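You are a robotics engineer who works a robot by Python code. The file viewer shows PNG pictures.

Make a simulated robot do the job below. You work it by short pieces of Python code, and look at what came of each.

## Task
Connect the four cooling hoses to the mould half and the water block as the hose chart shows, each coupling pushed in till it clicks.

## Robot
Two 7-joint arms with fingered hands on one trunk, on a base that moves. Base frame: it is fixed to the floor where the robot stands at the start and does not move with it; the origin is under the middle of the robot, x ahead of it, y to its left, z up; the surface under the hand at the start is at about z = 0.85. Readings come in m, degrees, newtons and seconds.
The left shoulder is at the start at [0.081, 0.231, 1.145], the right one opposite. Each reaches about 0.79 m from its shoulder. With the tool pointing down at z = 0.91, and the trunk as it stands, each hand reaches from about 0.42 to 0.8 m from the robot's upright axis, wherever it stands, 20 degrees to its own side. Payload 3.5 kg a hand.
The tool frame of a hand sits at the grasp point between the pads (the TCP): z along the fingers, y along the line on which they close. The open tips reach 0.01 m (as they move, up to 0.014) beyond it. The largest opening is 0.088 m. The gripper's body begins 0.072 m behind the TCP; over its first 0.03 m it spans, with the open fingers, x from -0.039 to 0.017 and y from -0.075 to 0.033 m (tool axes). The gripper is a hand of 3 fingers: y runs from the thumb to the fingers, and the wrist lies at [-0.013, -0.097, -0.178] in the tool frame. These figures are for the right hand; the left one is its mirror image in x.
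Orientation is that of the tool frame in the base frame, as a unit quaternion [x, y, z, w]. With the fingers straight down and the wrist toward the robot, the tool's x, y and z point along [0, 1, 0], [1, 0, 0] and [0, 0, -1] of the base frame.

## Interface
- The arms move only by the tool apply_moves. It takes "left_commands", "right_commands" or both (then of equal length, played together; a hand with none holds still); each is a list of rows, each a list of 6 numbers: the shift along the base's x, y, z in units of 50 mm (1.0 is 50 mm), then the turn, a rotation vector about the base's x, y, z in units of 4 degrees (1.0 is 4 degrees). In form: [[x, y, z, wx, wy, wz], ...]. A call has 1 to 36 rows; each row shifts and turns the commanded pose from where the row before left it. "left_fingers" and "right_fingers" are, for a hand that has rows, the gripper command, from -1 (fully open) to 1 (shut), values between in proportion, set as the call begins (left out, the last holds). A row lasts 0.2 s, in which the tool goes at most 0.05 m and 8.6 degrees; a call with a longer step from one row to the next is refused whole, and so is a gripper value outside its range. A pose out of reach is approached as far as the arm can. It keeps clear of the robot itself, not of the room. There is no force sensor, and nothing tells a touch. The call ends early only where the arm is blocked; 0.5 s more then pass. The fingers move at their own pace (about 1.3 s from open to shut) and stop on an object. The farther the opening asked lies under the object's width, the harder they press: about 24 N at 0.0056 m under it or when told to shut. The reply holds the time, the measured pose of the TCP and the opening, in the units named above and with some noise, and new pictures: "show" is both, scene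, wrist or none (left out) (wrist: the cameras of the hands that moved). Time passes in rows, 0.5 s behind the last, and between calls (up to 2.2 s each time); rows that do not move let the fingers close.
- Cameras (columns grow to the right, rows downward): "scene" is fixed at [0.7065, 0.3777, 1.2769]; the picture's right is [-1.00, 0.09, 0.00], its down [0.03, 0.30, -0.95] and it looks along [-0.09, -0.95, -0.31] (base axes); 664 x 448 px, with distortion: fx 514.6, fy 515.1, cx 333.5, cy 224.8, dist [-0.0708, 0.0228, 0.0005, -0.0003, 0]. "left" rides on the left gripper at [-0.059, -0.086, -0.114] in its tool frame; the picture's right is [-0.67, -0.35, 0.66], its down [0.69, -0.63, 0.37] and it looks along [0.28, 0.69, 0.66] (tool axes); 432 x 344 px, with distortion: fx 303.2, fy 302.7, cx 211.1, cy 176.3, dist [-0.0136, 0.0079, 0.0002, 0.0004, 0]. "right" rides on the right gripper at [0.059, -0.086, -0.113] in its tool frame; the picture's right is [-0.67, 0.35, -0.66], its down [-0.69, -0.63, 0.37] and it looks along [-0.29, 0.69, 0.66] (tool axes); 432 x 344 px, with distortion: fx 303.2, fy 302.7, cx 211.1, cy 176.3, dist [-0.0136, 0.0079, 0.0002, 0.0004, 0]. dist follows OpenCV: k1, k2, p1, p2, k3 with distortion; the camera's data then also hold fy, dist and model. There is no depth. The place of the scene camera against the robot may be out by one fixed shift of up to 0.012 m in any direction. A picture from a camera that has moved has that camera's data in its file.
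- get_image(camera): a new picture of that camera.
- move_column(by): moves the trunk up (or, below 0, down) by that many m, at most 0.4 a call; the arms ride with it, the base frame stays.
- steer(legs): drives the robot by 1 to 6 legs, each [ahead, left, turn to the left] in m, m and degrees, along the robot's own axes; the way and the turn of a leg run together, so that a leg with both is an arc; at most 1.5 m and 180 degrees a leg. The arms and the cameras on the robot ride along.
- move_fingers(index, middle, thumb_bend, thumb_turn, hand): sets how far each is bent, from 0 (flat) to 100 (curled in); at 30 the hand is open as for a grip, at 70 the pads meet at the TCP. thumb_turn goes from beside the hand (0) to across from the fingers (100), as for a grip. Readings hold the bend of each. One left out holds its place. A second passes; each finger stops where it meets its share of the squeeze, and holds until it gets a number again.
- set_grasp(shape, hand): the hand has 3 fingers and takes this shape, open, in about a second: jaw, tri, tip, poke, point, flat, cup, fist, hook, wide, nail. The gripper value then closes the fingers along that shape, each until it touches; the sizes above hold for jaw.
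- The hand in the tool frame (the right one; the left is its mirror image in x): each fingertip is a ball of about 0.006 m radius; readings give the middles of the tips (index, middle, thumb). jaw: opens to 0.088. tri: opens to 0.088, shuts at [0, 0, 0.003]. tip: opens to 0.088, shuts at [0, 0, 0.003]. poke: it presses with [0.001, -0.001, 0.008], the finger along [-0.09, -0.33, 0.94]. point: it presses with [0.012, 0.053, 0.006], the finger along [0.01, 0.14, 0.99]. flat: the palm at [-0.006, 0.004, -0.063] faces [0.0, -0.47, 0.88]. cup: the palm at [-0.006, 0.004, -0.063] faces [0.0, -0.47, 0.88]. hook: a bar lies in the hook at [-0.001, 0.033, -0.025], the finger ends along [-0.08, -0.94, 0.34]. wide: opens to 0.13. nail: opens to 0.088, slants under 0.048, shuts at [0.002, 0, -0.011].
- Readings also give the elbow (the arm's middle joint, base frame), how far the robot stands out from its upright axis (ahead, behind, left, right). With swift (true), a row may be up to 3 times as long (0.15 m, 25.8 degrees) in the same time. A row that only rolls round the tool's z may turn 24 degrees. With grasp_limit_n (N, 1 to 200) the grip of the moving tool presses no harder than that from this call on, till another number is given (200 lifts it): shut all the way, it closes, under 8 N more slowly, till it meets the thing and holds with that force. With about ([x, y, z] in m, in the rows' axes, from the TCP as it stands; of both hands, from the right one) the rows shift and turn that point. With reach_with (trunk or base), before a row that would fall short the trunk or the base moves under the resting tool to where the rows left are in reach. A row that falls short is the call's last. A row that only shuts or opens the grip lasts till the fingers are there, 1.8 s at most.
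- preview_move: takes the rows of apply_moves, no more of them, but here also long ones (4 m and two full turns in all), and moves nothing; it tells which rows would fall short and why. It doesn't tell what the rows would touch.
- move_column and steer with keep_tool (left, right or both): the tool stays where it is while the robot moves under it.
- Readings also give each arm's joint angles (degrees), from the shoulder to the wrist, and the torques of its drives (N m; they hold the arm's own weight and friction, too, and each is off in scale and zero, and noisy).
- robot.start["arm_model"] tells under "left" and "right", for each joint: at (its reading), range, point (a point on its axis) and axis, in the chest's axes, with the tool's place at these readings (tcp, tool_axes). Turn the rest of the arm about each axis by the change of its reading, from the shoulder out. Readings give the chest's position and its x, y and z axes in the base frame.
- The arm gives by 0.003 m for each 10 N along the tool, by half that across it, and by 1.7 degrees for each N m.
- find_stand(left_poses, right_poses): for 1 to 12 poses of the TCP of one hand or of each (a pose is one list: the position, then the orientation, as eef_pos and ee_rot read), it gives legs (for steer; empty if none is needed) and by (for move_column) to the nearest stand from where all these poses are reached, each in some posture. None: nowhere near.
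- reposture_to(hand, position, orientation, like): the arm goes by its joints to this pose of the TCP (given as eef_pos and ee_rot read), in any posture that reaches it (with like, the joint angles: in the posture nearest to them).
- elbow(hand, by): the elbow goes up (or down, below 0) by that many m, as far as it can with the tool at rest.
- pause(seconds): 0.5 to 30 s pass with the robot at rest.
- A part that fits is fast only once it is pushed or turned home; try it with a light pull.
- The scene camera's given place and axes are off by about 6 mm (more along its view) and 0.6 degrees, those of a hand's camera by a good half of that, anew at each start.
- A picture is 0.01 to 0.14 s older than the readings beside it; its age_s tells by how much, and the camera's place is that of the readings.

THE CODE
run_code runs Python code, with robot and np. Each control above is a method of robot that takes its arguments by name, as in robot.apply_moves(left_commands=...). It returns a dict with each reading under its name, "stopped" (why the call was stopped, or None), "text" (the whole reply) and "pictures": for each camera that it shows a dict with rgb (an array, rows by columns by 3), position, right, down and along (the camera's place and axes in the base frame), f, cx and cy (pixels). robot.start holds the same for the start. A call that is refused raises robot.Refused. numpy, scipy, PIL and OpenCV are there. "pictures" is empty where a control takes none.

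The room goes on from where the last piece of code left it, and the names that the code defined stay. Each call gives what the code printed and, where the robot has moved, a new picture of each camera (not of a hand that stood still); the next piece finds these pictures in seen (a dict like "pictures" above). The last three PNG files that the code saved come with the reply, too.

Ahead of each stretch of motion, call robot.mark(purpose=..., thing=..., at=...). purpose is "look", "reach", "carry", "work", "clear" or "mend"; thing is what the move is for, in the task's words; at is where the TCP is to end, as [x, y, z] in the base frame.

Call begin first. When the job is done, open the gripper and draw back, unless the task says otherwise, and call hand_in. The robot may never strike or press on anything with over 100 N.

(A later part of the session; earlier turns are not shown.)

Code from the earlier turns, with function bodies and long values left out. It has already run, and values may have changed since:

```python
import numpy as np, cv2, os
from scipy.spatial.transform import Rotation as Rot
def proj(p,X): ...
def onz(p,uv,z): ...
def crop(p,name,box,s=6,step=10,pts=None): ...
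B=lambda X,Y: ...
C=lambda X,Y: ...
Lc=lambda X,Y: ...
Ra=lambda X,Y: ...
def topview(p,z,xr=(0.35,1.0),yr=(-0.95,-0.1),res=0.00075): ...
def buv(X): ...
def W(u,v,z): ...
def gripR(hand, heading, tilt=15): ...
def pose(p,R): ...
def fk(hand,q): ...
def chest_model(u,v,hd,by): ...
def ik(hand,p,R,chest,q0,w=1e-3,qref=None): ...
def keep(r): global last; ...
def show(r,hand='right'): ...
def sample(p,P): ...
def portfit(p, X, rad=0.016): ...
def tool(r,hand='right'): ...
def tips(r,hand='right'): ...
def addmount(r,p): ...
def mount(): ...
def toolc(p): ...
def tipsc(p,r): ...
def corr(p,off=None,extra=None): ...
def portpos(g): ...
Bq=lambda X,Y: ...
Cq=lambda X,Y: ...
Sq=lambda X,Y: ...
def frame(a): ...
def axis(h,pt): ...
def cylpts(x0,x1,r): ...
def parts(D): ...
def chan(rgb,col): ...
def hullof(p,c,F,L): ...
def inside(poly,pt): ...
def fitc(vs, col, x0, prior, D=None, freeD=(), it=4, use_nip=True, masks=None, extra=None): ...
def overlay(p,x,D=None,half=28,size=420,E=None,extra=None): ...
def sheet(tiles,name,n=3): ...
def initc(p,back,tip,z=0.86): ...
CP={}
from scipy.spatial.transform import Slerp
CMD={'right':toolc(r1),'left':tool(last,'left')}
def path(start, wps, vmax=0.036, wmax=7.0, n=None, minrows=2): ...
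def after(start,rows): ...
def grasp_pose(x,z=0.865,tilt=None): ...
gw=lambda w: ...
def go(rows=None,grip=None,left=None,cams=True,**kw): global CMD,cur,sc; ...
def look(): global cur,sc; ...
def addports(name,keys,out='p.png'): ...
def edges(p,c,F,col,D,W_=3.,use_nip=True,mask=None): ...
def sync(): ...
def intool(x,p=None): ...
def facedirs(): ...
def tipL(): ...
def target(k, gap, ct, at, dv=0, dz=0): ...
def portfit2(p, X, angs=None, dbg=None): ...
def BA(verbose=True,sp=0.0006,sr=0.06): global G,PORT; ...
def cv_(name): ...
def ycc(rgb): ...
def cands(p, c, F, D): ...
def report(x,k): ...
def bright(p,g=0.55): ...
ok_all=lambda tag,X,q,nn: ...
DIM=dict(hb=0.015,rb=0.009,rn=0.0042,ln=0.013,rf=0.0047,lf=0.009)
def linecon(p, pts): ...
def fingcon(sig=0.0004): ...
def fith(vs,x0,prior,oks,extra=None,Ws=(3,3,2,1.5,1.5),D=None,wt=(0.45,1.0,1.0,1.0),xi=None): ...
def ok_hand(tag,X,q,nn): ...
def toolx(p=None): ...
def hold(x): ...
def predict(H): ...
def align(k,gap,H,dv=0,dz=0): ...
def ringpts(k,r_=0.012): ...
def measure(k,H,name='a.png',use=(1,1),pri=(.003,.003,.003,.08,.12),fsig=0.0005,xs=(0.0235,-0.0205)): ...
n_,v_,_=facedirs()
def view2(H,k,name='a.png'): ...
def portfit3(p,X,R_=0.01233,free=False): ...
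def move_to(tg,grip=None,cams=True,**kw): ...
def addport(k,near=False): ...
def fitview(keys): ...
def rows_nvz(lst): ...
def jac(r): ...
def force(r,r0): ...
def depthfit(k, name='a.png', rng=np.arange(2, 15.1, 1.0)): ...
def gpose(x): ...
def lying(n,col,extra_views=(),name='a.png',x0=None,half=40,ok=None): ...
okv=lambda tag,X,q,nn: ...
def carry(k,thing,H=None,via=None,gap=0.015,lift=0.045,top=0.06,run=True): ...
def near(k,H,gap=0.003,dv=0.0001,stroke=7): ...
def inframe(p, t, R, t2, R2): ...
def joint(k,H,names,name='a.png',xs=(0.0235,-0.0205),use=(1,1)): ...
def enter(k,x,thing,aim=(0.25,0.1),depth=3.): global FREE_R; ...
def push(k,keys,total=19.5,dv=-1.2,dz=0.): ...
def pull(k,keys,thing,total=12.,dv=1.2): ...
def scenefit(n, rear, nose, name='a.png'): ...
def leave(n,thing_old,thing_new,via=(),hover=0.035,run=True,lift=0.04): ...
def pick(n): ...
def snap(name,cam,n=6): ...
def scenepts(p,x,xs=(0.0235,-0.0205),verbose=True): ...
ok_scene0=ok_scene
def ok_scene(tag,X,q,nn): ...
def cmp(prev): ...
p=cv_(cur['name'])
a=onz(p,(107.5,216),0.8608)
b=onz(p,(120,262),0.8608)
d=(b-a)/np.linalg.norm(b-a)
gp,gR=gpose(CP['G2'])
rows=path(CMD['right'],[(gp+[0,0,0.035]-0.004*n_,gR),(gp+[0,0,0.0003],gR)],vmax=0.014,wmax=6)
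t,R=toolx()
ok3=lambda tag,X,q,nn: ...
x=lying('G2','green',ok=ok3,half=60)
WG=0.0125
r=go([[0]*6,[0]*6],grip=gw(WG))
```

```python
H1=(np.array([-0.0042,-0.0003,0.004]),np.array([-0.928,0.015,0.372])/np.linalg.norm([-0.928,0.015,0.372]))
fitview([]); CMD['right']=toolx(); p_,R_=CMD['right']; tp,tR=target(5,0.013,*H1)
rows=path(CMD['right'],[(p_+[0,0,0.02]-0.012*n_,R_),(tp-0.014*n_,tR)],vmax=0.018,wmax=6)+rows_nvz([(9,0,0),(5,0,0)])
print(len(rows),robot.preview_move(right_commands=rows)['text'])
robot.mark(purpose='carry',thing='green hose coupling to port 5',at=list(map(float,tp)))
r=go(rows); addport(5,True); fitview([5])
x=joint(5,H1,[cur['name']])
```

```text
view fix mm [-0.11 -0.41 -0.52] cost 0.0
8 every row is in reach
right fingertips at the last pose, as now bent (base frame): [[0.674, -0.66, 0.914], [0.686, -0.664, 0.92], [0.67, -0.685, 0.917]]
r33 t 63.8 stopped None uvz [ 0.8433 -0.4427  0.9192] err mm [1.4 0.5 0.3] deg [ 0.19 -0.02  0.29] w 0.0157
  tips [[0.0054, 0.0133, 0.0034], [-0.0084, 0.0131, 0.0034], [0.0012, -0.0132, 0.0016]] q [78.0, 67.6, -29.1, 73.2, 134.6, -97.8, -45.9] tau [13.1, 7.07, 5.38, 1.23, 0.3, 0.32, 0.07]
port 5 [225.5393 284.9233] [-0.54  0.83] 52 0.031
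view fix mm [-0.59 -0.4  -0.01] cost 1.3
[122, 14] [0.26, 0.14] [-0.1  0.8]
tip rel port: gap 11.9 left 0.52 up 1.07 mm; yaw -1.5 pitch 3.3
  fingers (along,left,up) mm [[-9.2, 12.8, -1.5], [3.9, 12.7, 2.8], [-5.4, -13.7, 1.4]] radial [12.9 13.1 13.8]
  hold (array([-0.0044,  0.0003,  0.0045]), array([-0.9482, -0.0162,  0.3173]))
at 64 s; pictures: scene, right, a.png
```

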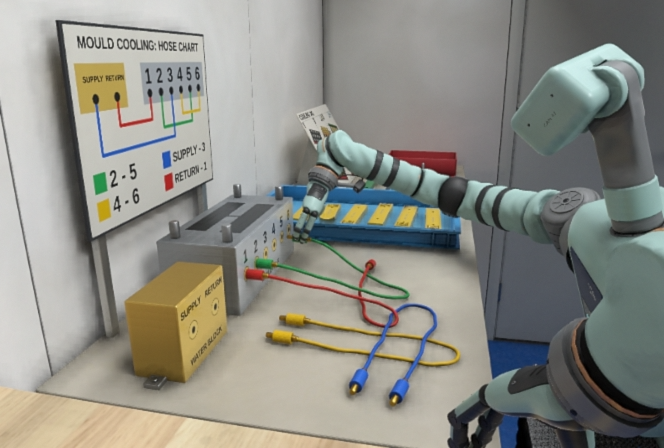

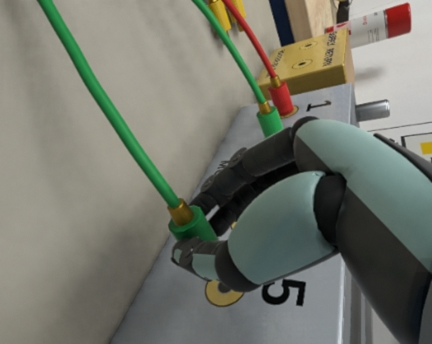

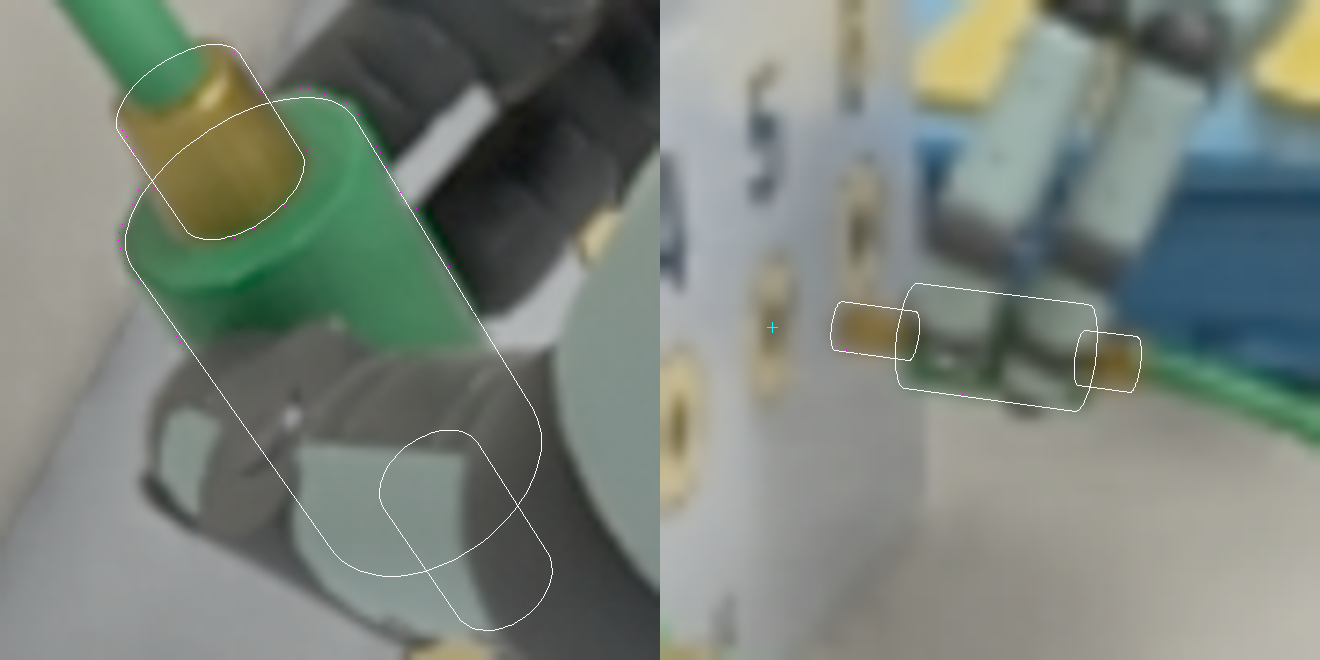

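```python
H=hold(x); prev=cur['name']; r=near(5,H,gap=0.0025,stroke=6)
addport(5,True); fitview([5])
x1=joint(5,H,[cur['name']],None); x=joint(5,H,[prev,cur['name']]); cmp(prev)
```

```text
r34 t 64.9 stopped None uvz [ 0.8519 -0.4443  0.9195] err mm [-0.2 -0.5 -0.1] deg [ 0.05 -0.12 -0.22] w 0.015
  tips [[0.0056, 0.014, 0.0033], [-0.0084, 0.0131, 0.0034], [0.0012, -0.0127, 0.0023]] q [83.0, 64.4, -31.8, 64.6, 138.1, -104.4, -45.8] tau [13.94, 7.61, 5.28, 1.03, 0.38, 0.23, 0.04]
port 5 [222.1121 275.8367] [-0.99  0.27] 33 0.023
view fix mm [ 0.09 -0.47  0.58] cost 2.1
[125, 11] [0.21, 0.08] [-0.   0.4]
tip rel port: gap 3.2 left 0.38 up -0.25 mm; yaw -0.1 pitch -0.4
  fingers (along,left,up) mm [[-9.6, 12.7, -2.0], [3.7, 12.0, 2.4], [-5.4, -13.9, 0.2]] radial [12.9 12.3 13.9]
  hold (array([-0.0041,  0.0003,  0.0043]), array([-0.9456, -0.0154,  0.3251]))
[124, 14, 125, 11] [0.28, 0.13, 0.22, 0.07] [-0.2  1.3  0.1 -0.2]
tip rel port: gap 3.0 left 0.31 up -0.22 mm; yaw -0.3 pitch -0.1
  fingers (along,left,up) mm [[-9.8, 12.7, -1.9], [3.5, 12.0, 2.5], [-5.5, -13.9, 0.4]] radial [12.8 12.3 13.9]
  hold (array([-0.0043,  0.0003,  0.0044]), array([-0.947 , -0.0179,  0.3206]))
at 65 s; pictures: scene, right, a.png, b.png
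```

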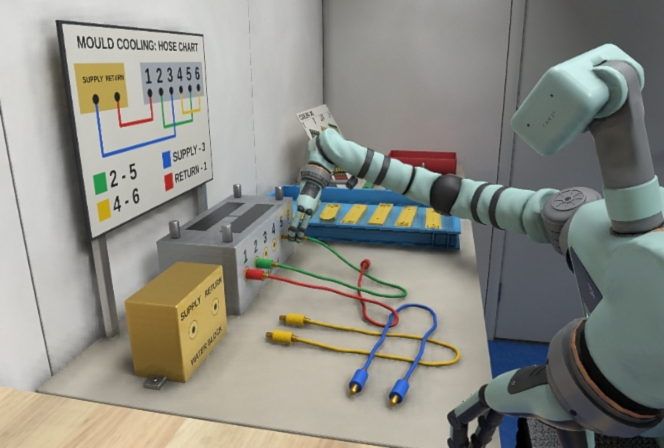

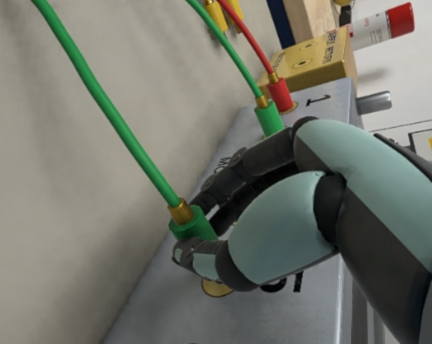

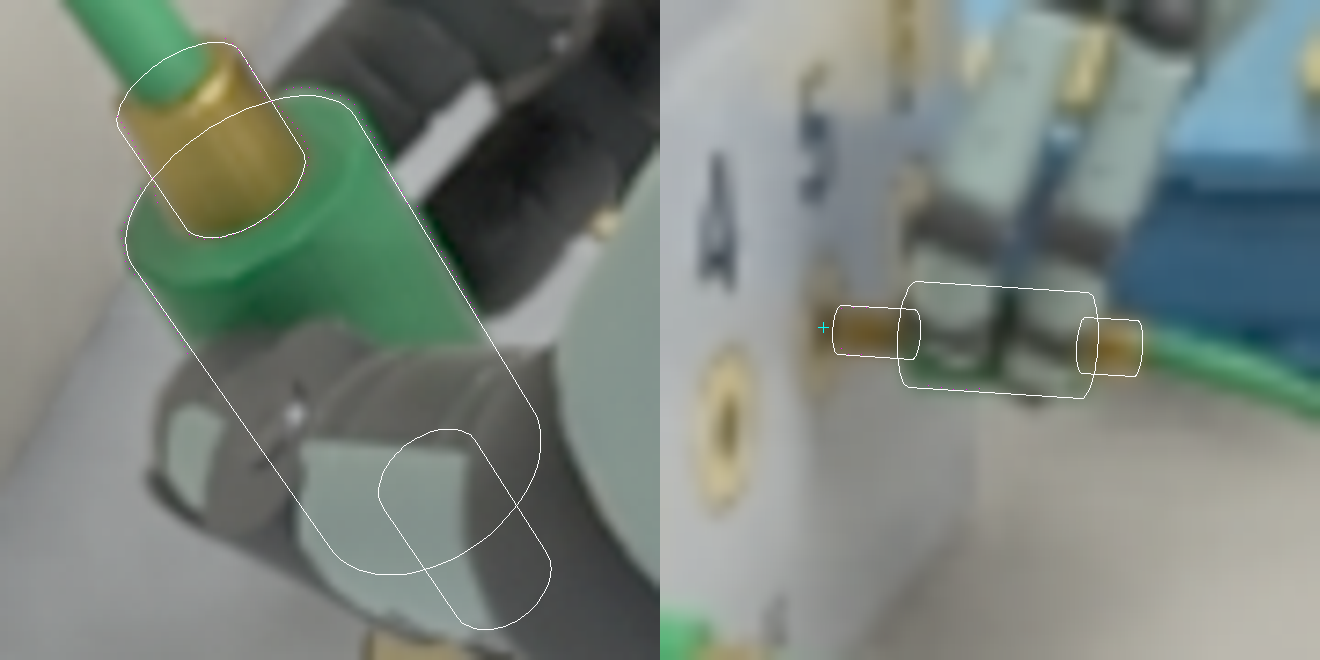

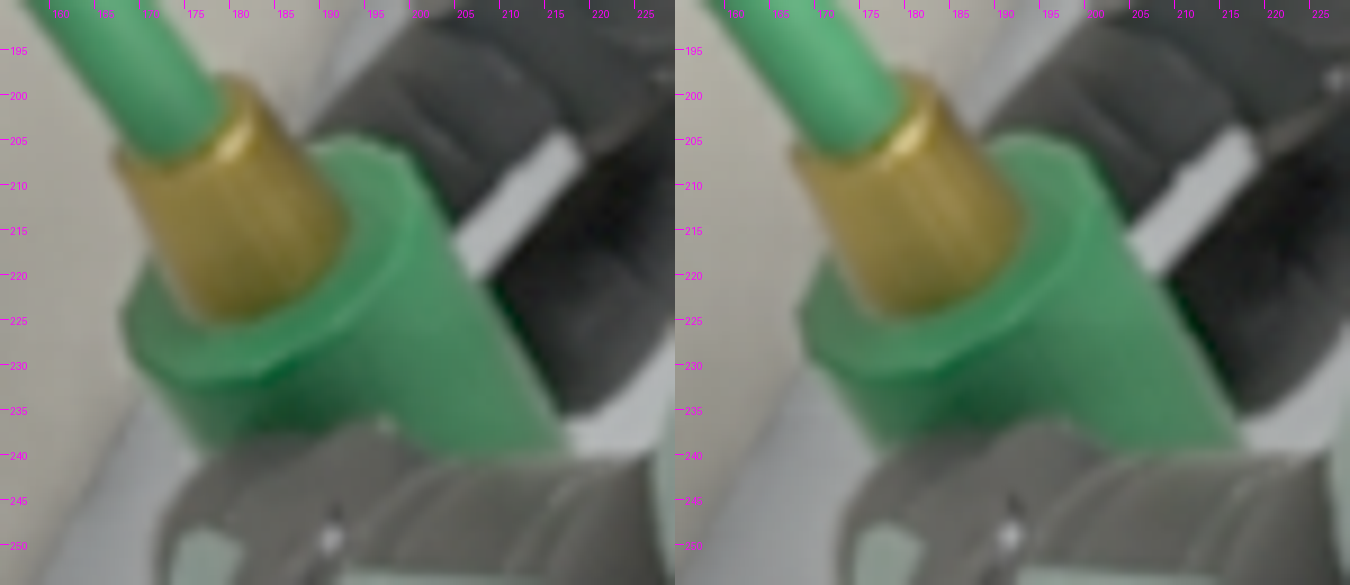

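```python
def ok_hand0(tag,X,q,nn):
    if tag=='nip': return False
    if q[1]>(237 if q[0]>206 else 234 if q[0]>181 else 238): return False
    if tag=='fer' and X[0]<-DIM['hb']-DIM['lf']+1e-4 and abs(nn@np.array([-.6,-.8]))>0.75: return False
    return True
H=hold(x); r=enter(5,x,'green hose coupling into port 5',depth=4.,aim=(0.25,0.0))
addport(5,True); fitview([5])
x=joint(5,H,[cur['name']],xs=(0.021,-0.0205),use=(0,1))
```

```text
trim -0.06 0.22
r35 t 66.4 stopped None uvz [ 0.8583 -0.4445  0.9207] err mm [-0.5 -0.9  1.1] deg [ 0.07  0.06 -0.03] w 0.0157
  tips [[0.0056, 0.014, 0.0033], [-0.0106, 0.0136, 0.003], [0.0012, -0.0127, 0.0023]] q [84.5, 63.1, -32.3, 61.5, 137.8, -105.3, -46.7] tau [14.36, 7.02, 5.05, 0.65, -0.14, 0.4, -0.09]
force [ 4.4 -0.5 -1.2]
port 5 [215.6682 268.3986] [-0.88  0.17] 25 0.018
view fix mm [ 0.1  -0.46  0.42] cost 1.6
[127, 13] [0.24, 0.26] [0.6]
tip rel port: gap -3.3 left 0.77 up 0.22 mm; yaw -0.2 pitch -1.4
  fingers (along,left,up) mm [[-9.7, 12.1, -1.9], [5.4, 12.0, 3.9], [-5.5, -14.5, 0.3]] radial [12.3 12.6 14.5]
  hold (array([-0.0042,  0.001 ,  0.0046]), array([-0.9399, -0.0173,  0.3411]))
at 66 s; pictures: scene, right, a.png
```

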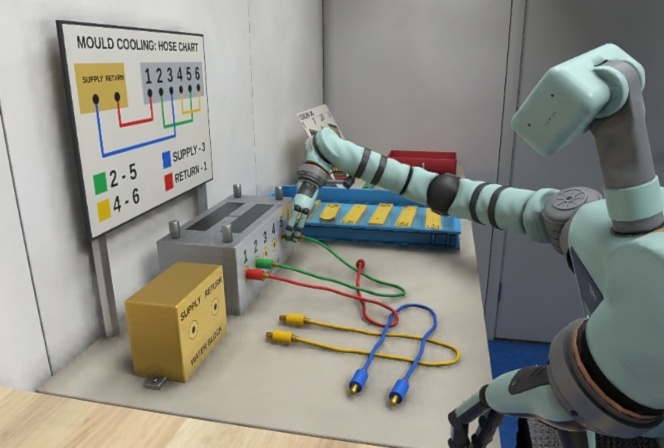

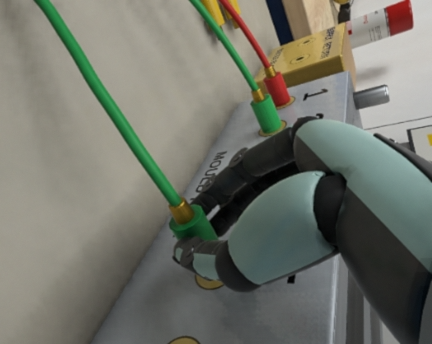

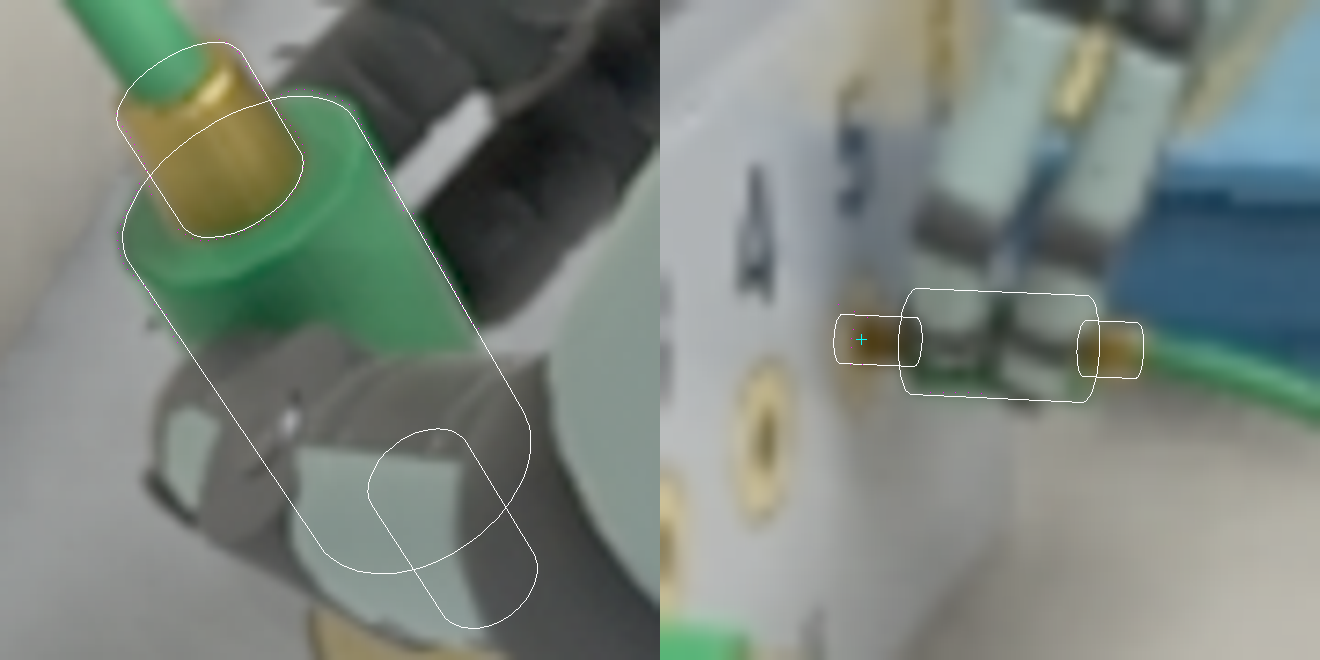

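```python
print(robot.preview_move(right_commands=rows_nvz([(18.5,-1.2,0)]))['text'].split('\n')[0])
x=push(5,[],total=18.5,dv=-1.2,dz=-0.5)
```

```text
every row is in reach
r36 t 68.1 stopped None uvz [ 0.8748 -0.4449  0.9216] err mm [-2.5 -0.   2.5] deg [-0.05  0.06  0.19] w 0.0155
  tips [[0.0056, 0.014, 0.0033], [-0.009, 0.0124, 0.0027], [0.0034, -0.0112, 0.0023]] q [88.2, 59.3, -33.2, 53.0, 136.8, -107.8, -49.6] tau [16.56, 6.51, 5.18, 0.16, -0.91, 1.68, -0.45]
force [18.1 -0.7 -1.2]
view fix mm [-0.35  0.42 -0.45] cost 0.0
search 15.0 [135, 4] [0.26, 0.17]
tip rel port: gap -14.9 left 0.17 up -0.10 mm; yaw 0.5 pitch -1.2
  fingers (along,left,up) mm [[-4.7, 12.8, -0.5], [8.8, 11.3, 5.0], [-2.8, -12.3, 1.1]] radial [12.9 12.4 12.4]
at 68 s; pictures: scene, right, a.png
```

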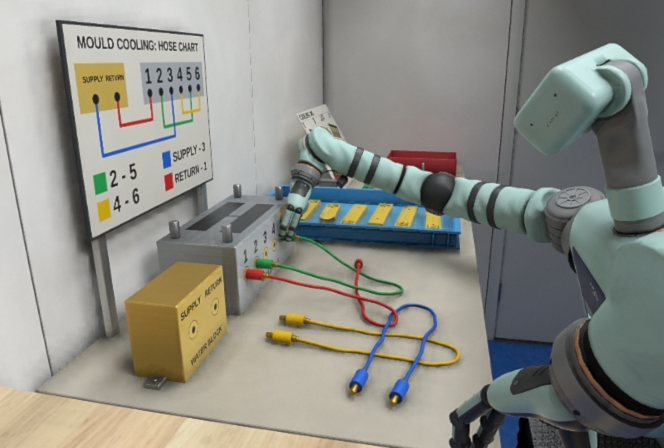

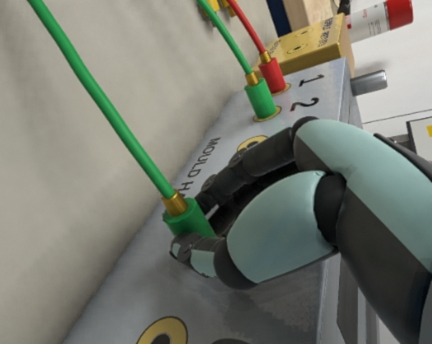

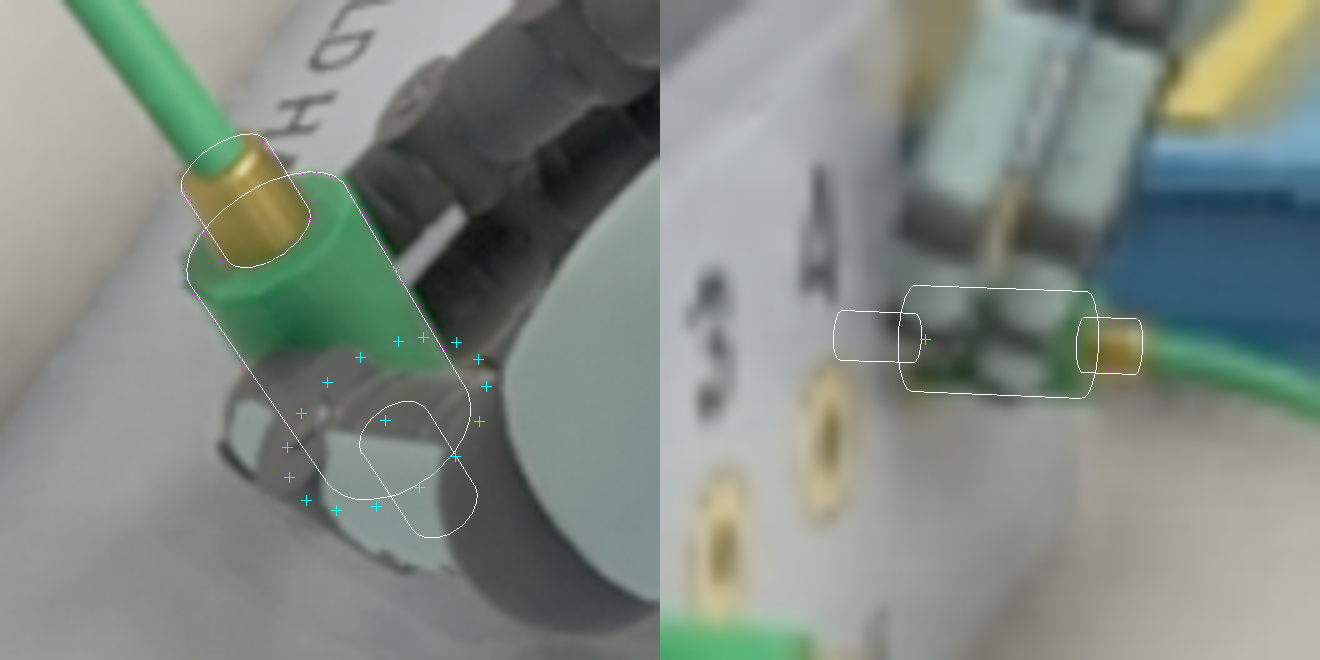

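```python
x=pull(5,[],'green hose coupling in port 5, light pull',total=9.,dv=0.8)
```

```text
r37 t 69.2 stopped None uvz [ 0.8703 -0.4453  0.9185] err mm [ 2.  -1.2 -0.6] deg [ 0.    0.01 -0.34] w 0.0154
  tips [[0.0062, 0.0131, 0.0034], [-0.0097, 0.013, 0.0034], [-0.0013, -0.0121, 0.0019]] q [86.3, 61.2, -32.5, 57.5, 136.8, -106.2, -48.0] tau [12.57, 6.55, 4.08, 2.3, 0.8, -0.22, 0.18]
force [-5.1  1.9 -2.4]
view fix mm [ 0.19  0.06 -0.29] cost 0.0
search 11.0 [126, 5] [0.23, 0.08]
tip rel port: gap -13.4 left 0.01 up -0.27 mm; yaw 2.3 pitch 0.8
  fingers (along,left,up) mm [[-7.7, 12.9, -2.5], [7.4, 12.3, 2.3], [-1.9, -12.5, 1.1]] radial [13.1 12.5 12.6]
at 69 s; pictures: scene, right, b.png
```

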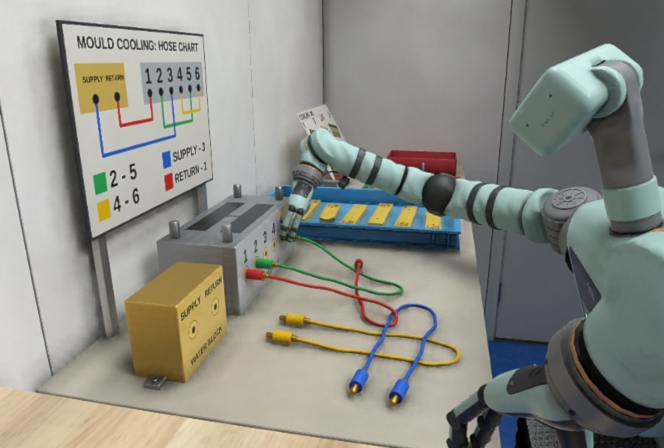

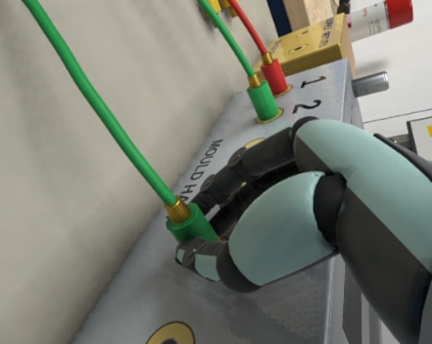

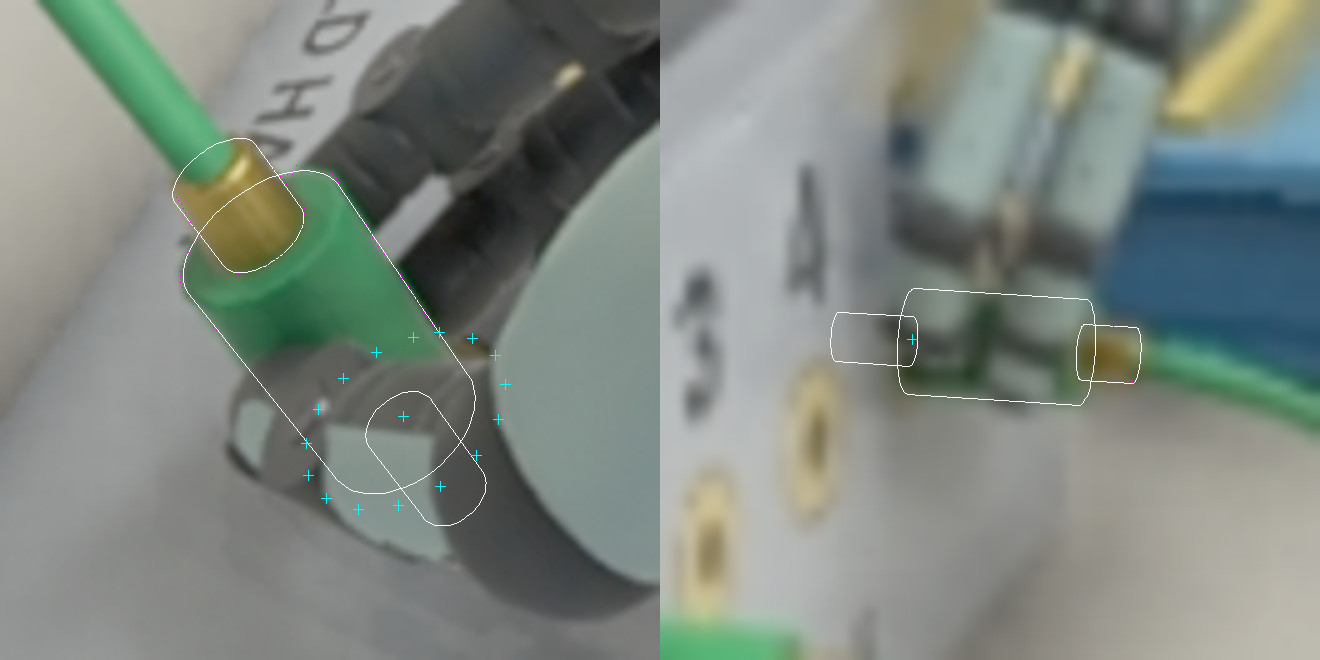

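```python
r=leave('Y2','green hose coupling in port 5','yellow hose coupling',via=[W(0.82,-0.32,0.975),W(0.788,-0.205,0.955)],hover=0.035)
fitview([])
x=lying('Y2','yellow',ok=okv,half=50)
```

```text
12 every row is in reach
r38 t 73.3 stopped None uvz [ 0.7837 -0.1853  0.8991] err mm [0.8 1.4 1.1] deg [-0.27  0.34  0.73] w 0.0366
  tips [[0.0052, 0.0238, 0.0029], [-0.0093, 0.0242, 0.0026], [0.0003, -0.0238, 0.002]] q [89.4, 50.7, -45.7, 98.6, 108.5, -81.8, -7.3] tau [13.53, 3.84, 6.09, 0.22, 0.05, 0.32, 0.01]
view fix mm [ 0.41 -0.04  0.63] cost 0.0
Y2 [ 0.7871 -0.1873  0.8608] heading -2.6 [181] [0.24] moved mm [-0.8 -0.3  0.5]
at 73 s; pictures: scene, right, a.png
```

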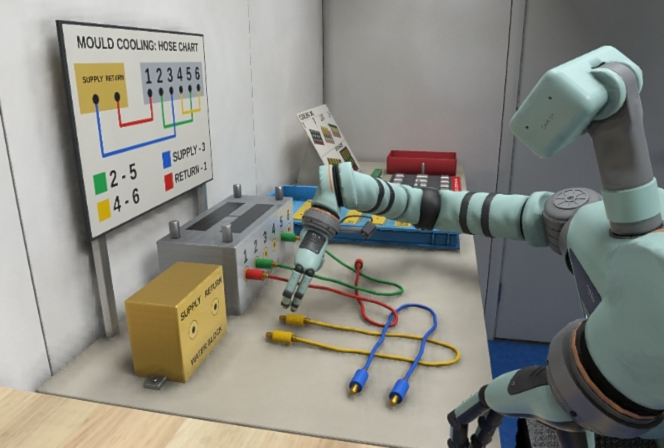

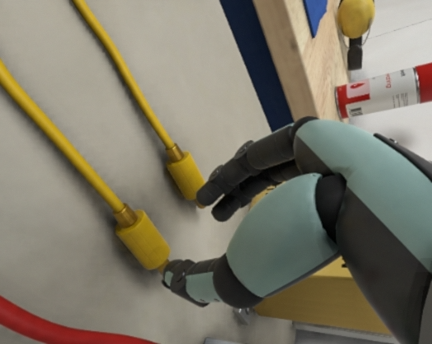

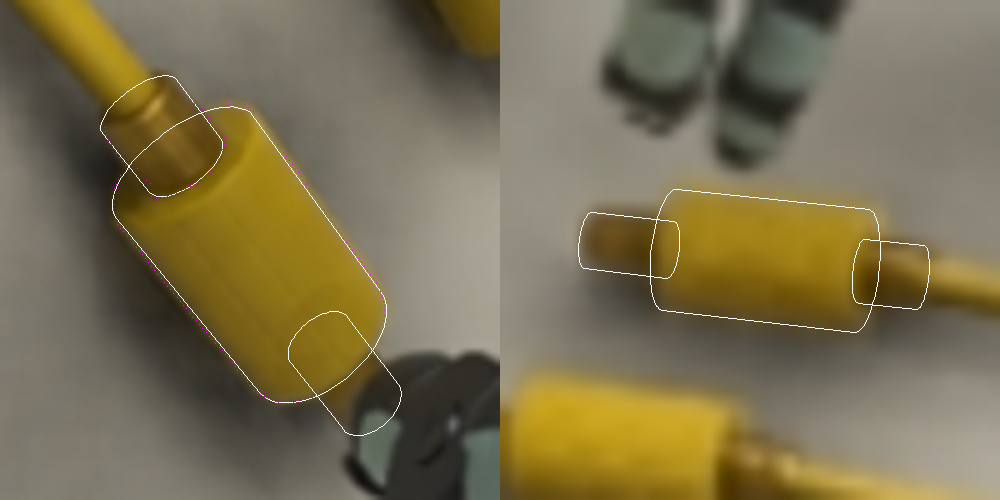

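```python
def pick(n):
    gp,gR=gpose(CP[n]); r=move_to((gp+[0,0,0.0002],gR),vmax=0.016); fitview([]); t,R=toolx(); e=(t-gp); print('off mm',np.round(R.T@e*1e3,1),'z',round(t[2],4))
    if abs(e[2])>0.0016 or np.linalg.norm(e[:2])>0.003: print('not closed'); return False
    go([[0]*6],grip=gw(WG)); fitview([]); return 0.0135<last['right_width']<0.022
H0=(np.array([-0.0043,0.0003,0.0044]),np.array([-0.943,-0.008,0.332])/np.linalg.norm([-0.943,-0.008,0.332]))
def carry(k,thing,H=None,via=None,gap=0.013,lift=0.045,top=0.06,run=True,vmax=0.032):
    H=H0 if H is None else H; n,v,_=facedirs()
    CMD['right']=toolx(); p_,R_=CMD['right']; tp,tR=target(k,gap,*H); mid=Slerp([0,1],Rot.from_matrix([R_,tR])); pre=tp-0.03*n+[0,0,0.008]
    if via is None: m=0.5*(p_+pre); m[2]=p_[2]+top+0.02; via=[m]
    wps=[(p_+[0,0,lift],R_)]+[(m,mid((i+1)/(len(via)+1)).as_matrix()) for i,m in enumerate(via)]+[(pre,tR)]
    rows=path(CMD['right'],wps,vmax=vmax); rows+=path((pre,tR),[(tp-0.015*n,tR)],n=1,minrows=1)+rows_nvz([(10,0,0),(5,0,0)])
    pv=robot.preview_move(right_commands=rows+rows_nvz([(38,0,0)]))['text']; print(len(rows),pv.split('\n')[0])
    if run and pv.startswith('every'):
        robot.mark(purpose='carry',thing=thing,at=list(map(float,tp))); return go(rows)
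if pick('Y2'):
    r=carry(6,'yellow hose coupling to port 6',via=[W(0.78,-0.23,0.965),W(0.775,-0.36,0.97),W(0.795,-0.485,0.955)],lift=0.06)
    if r: addport(6,True); fitview([6]); x=joint(6,H0,[cur['name']])
```

```text
r39 t 74.3 stopped None uvz [ 0.7814 -0.1879  0.8642] err mm [-0.7 -0.8  1. ] deg [-0.19 -0.03 -0.27] w 0.0366
  tips [[0.0052, 0.0238, 0.0029], [-0.0093, 0.0242, 0.0026], [0.0003, -0.0238, 0.002]] q [84.6, 50.4, -46.2, 100.8, 103.0, -78.2, -8.2] tau [13.6, 4.09, 6.14, 0.79, 0.07, 0.26, 0.02]
view fix mm [ 0.31 -0.16  0.2 ] cost 0.0
off mm [ 0.  -0.5 -1.5] z 0.8644
r40 t 76.2 stopped None uvz [ 0.7816 -0.1881  0.8641] err mm [-0.5 -1.1  0.9] deg [-0.19 -0.06 -0.25] w 0.0152
  tips [[0.0049, 0.013, 0.0016], [-0.0099, 0.0123, 0.0034], [-0.0002, -0.012, 0.0012]] q [84.6, 50.4, -46.2, 100.8, 103.0, -78.1, -8.3] tau [12.83, 4.45, 5.83, 0.61, -0.03, 0.26, 0.0]
view fix mm [ 0.31 -0.15  0.17] cost 0.0
18 every row is in reach
  moving right 27
r41 t 80.3 stopped None uvz [ 0.8414 -0.496   0.9178] err mm [-0.1 -0.2 -1.7] deg [ 0.41 -0.2  -0.32] w 0.0159
  tips [[0.0046, 0.0124, 0.003], [-0.0091, 0.0126, 0.0021], [-0.0002, -0.012, 0.0012]] q [80.3, 69.5, -30.6, 62.3, 142.6, -106.3, -51.1] tau [12.27, 8.33, 5.31, 1.37, 0.2, 0.33, 0.0]
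port 6 [231.3157 286.7207] [-1.21  0.62] 55 0.027
view fix mm [-0.23 -0.79  0.4 ] cost 1.7
[123, 12] [0.27, 0.46] [-0.1  0.2]
tip rel port: gap 13.5 left 0.13 up -2.83 mm; yaw -1.7 pitch -1.4
  fingers (along,left,up) mm [[-8.7, 10.7, -1.3], [3.7, 11.2, 4.5], [-4.1, -13.6, 1.9]] radial [10.7 12.1 13.8]
  hold (array([-0.0043,  0.0007,  0.0047]), array([-0.9333, -0.0325,  0.3577]))
at 81 s; pictures: scene, right, a.png
```

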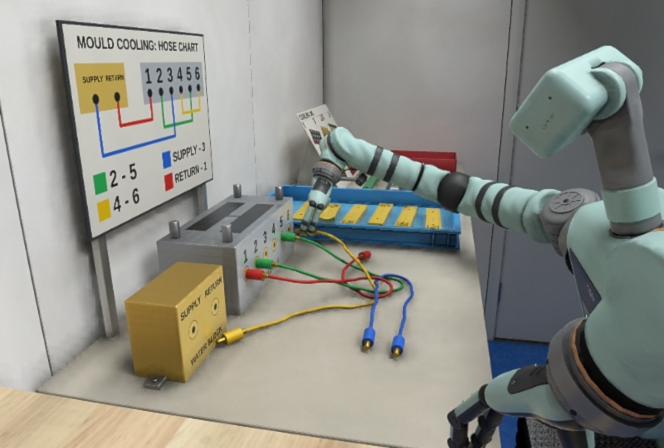

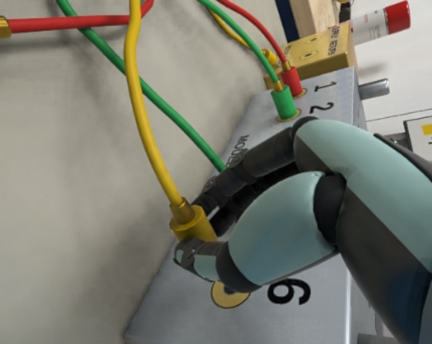

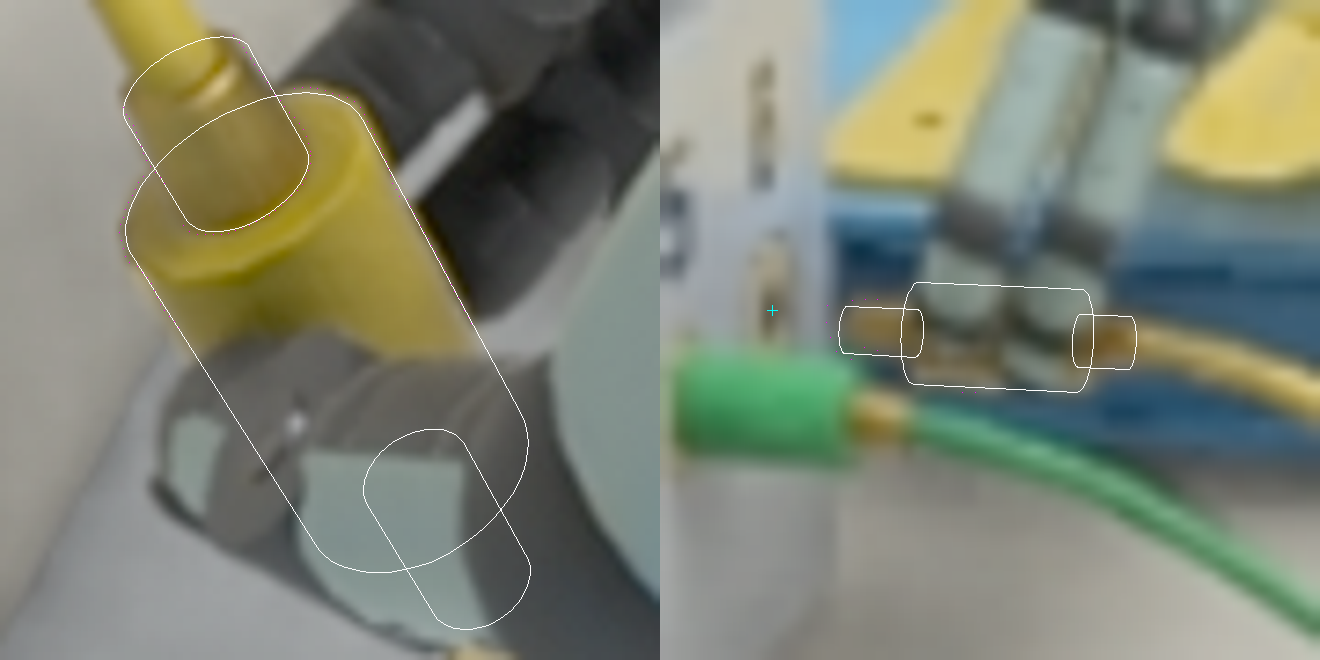

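```python
SM=('br','br')
def ok_scene(tag,X,q,nn): return (tag!='fer' or SM[1]=='b') and (tag!='nip' or SM[0]=='b') and (tag!='body' or SM[0]=='b') and ok_scene0(tag,X,q,nn)
scenepts(corr(sc),x)
x=joint(6,H0,[cur['name']])
crop(sc,'b.png',(280,216,325,242),28,step=5,pts=proj(corr(sc),[x[:3]+axis(x[3],x[4])*a for a in (0.028,0.0235,-0.0205,-0.03)]+[PORT[6]]))
```

```text
scene pt br 0.0235 [296.12 229.96] off -0.64 width px 3.66
   scene pt br -0.0205 [314.94 231.51] off 0.05 width px 4.24
[123, 0] [0.29] [-0.3  0.5]
tip rel port: gap 13.7 left -1.16 up -1.71 mm; yaw -3.1 pitch -0.2
  fingers (along,left,up) mm [[-8.9, 11.0, -1.6], [3.6, 11.9, 3.9], [-3.6, -13.2, 1.5]] radial [11.1 12.5 13.2]
  hold (array([-0.0044,  0.0001,  0.0041]), array([-0.9397, -0.0578,  0.337 ]))
at 81 s; pictures: a.png, b.png
```

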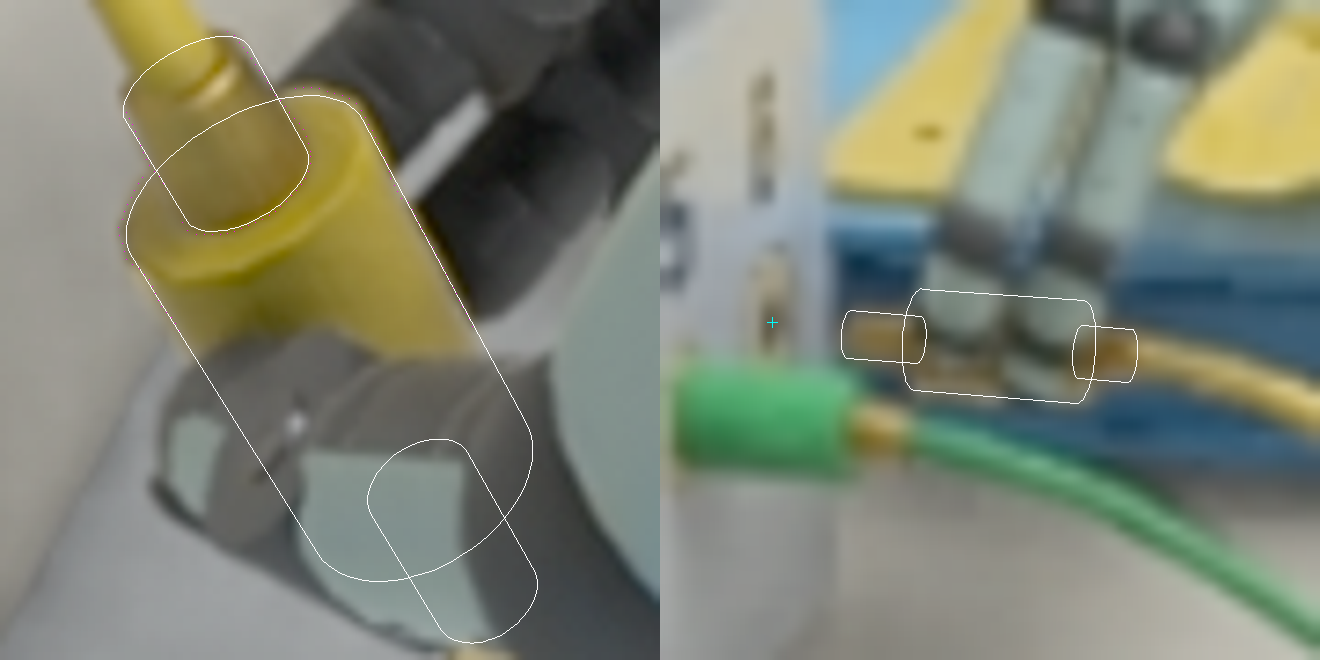

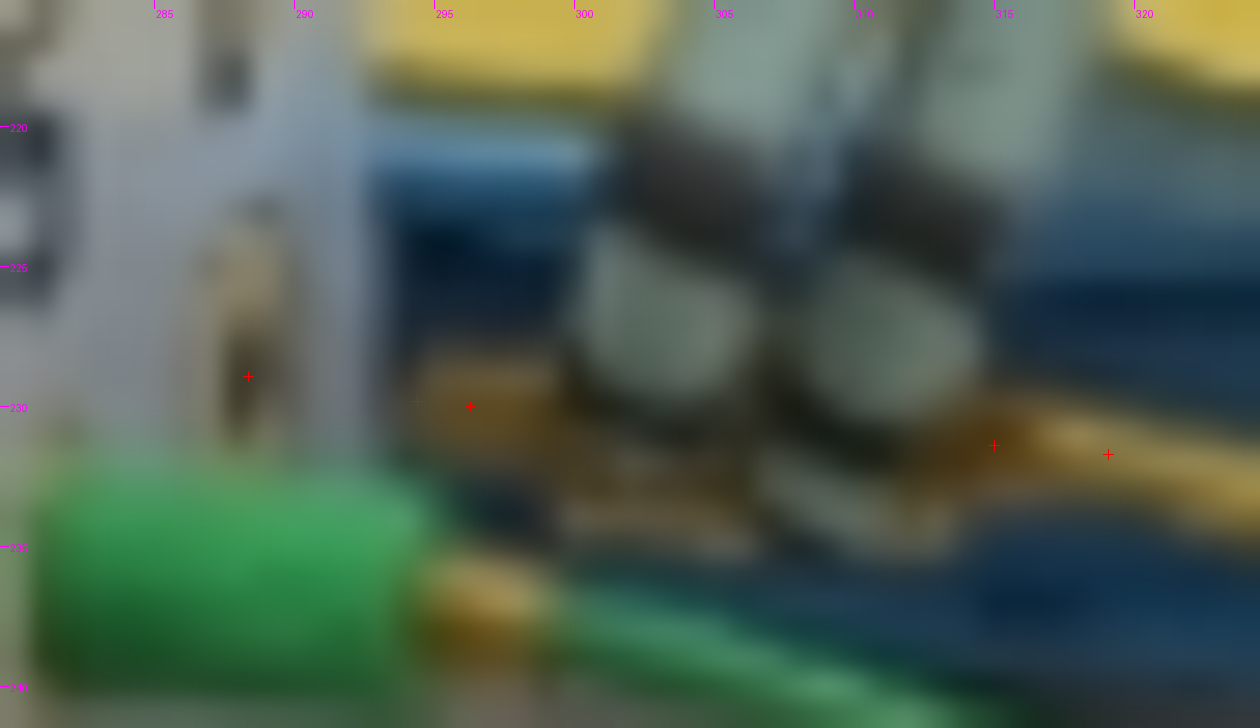

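```python
x[3]+=np.radians(0.5)
H=hold(x); prev=cur['name']; r=near(6,H,gap=0.003,stroke=6)
addport(6,True); fitview([6])
for SM in (('b','br'),('br','br')): scenepts(corr(sc),predict(H))
x1=joint(6,H,[cur['name']],None); x=joint(6,H,[prev,cur['name']]); cmp(prev)
crop(sc,'c.png',(276,216,321,242),28,step=5,pts=proj(corr(sc),[x[:3]+axis(x[3],x[4])*a for a in (0.028,0.0235,-0.0205,-0.03)]+[PORT[6]]))
```

```text
r42 t 81.7 stopped None uvz [ 0.8523 -0.4964  0.9181] err mm [ 0.8 -0.5 -1. ] deg [ 0.06  0.21 -0.12] w 0.0154
  tips [[0.0046, 0.0124, 0.003], [-0.0087, 0.013, 0.0029], [-0.001, -0.0131, 0.0021]] q [84.2, 66.5, -31.7, 55.3, 143.7, -111.0, -53.5] tau [12.81, 7.81, 4.8, 1.71, 0.26, 0.35, 0.03]
port 6 [220.4724 277.0748] [-1.18 -0.84] 35 0.027
view fix mm [ 1.03 -0.78  0.11] cost 1.4
   scene pt b 0.0235 [291.23 229.37] off 0.14 width px 3.84
   scene pt br -0.0205 [310.21 229.92] off -0.39 width px 4.51
   scene pt br 0.0235 [291.24 229.28] off 0.05 width px 4.25
   scene pt br -0.0205 [310.21 229.92] off -0.39 width px 4.51
[120, 0] [0.26] [-0.2  0.4]
tip rel port: gap 2.5 left 0.80 up -0.33 mm; yaw 1.7 pitch -1.2
  fingers (along,left,up) mm [[-8.6, 11.7, -3.3], [3.8, 12.5, 1.5], [-3.3, -13.7, -0.7]] radial [12.2 12.6 13.7]
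  hold (array([-0.0043, -0.0004,  0.0038]), array([-0.9349, -0.0179,  0.3545]))
[124, 0, 105, 0] [0.33, 0.24] [-0.6  1.9  0.3 -1.4]
tip rel port: gap 2.7 left 0.42 up -0.22 mm; yaw 0.3 pitch -0.7
  fingers (along,left,up) mm [[-8.8, 11.2, -3.0], [3.7, 12.3, 1.7], [-2.8, -14.1, -0.5]] radial [11.6 12.4 14.1]
  hold (array([-0.0041, -0.0002,  0.0039]), array([-0.9377, -0.0414,  0.3449]))
at 82 s; pictures: scene, right, a.png, b.png, c.png
```

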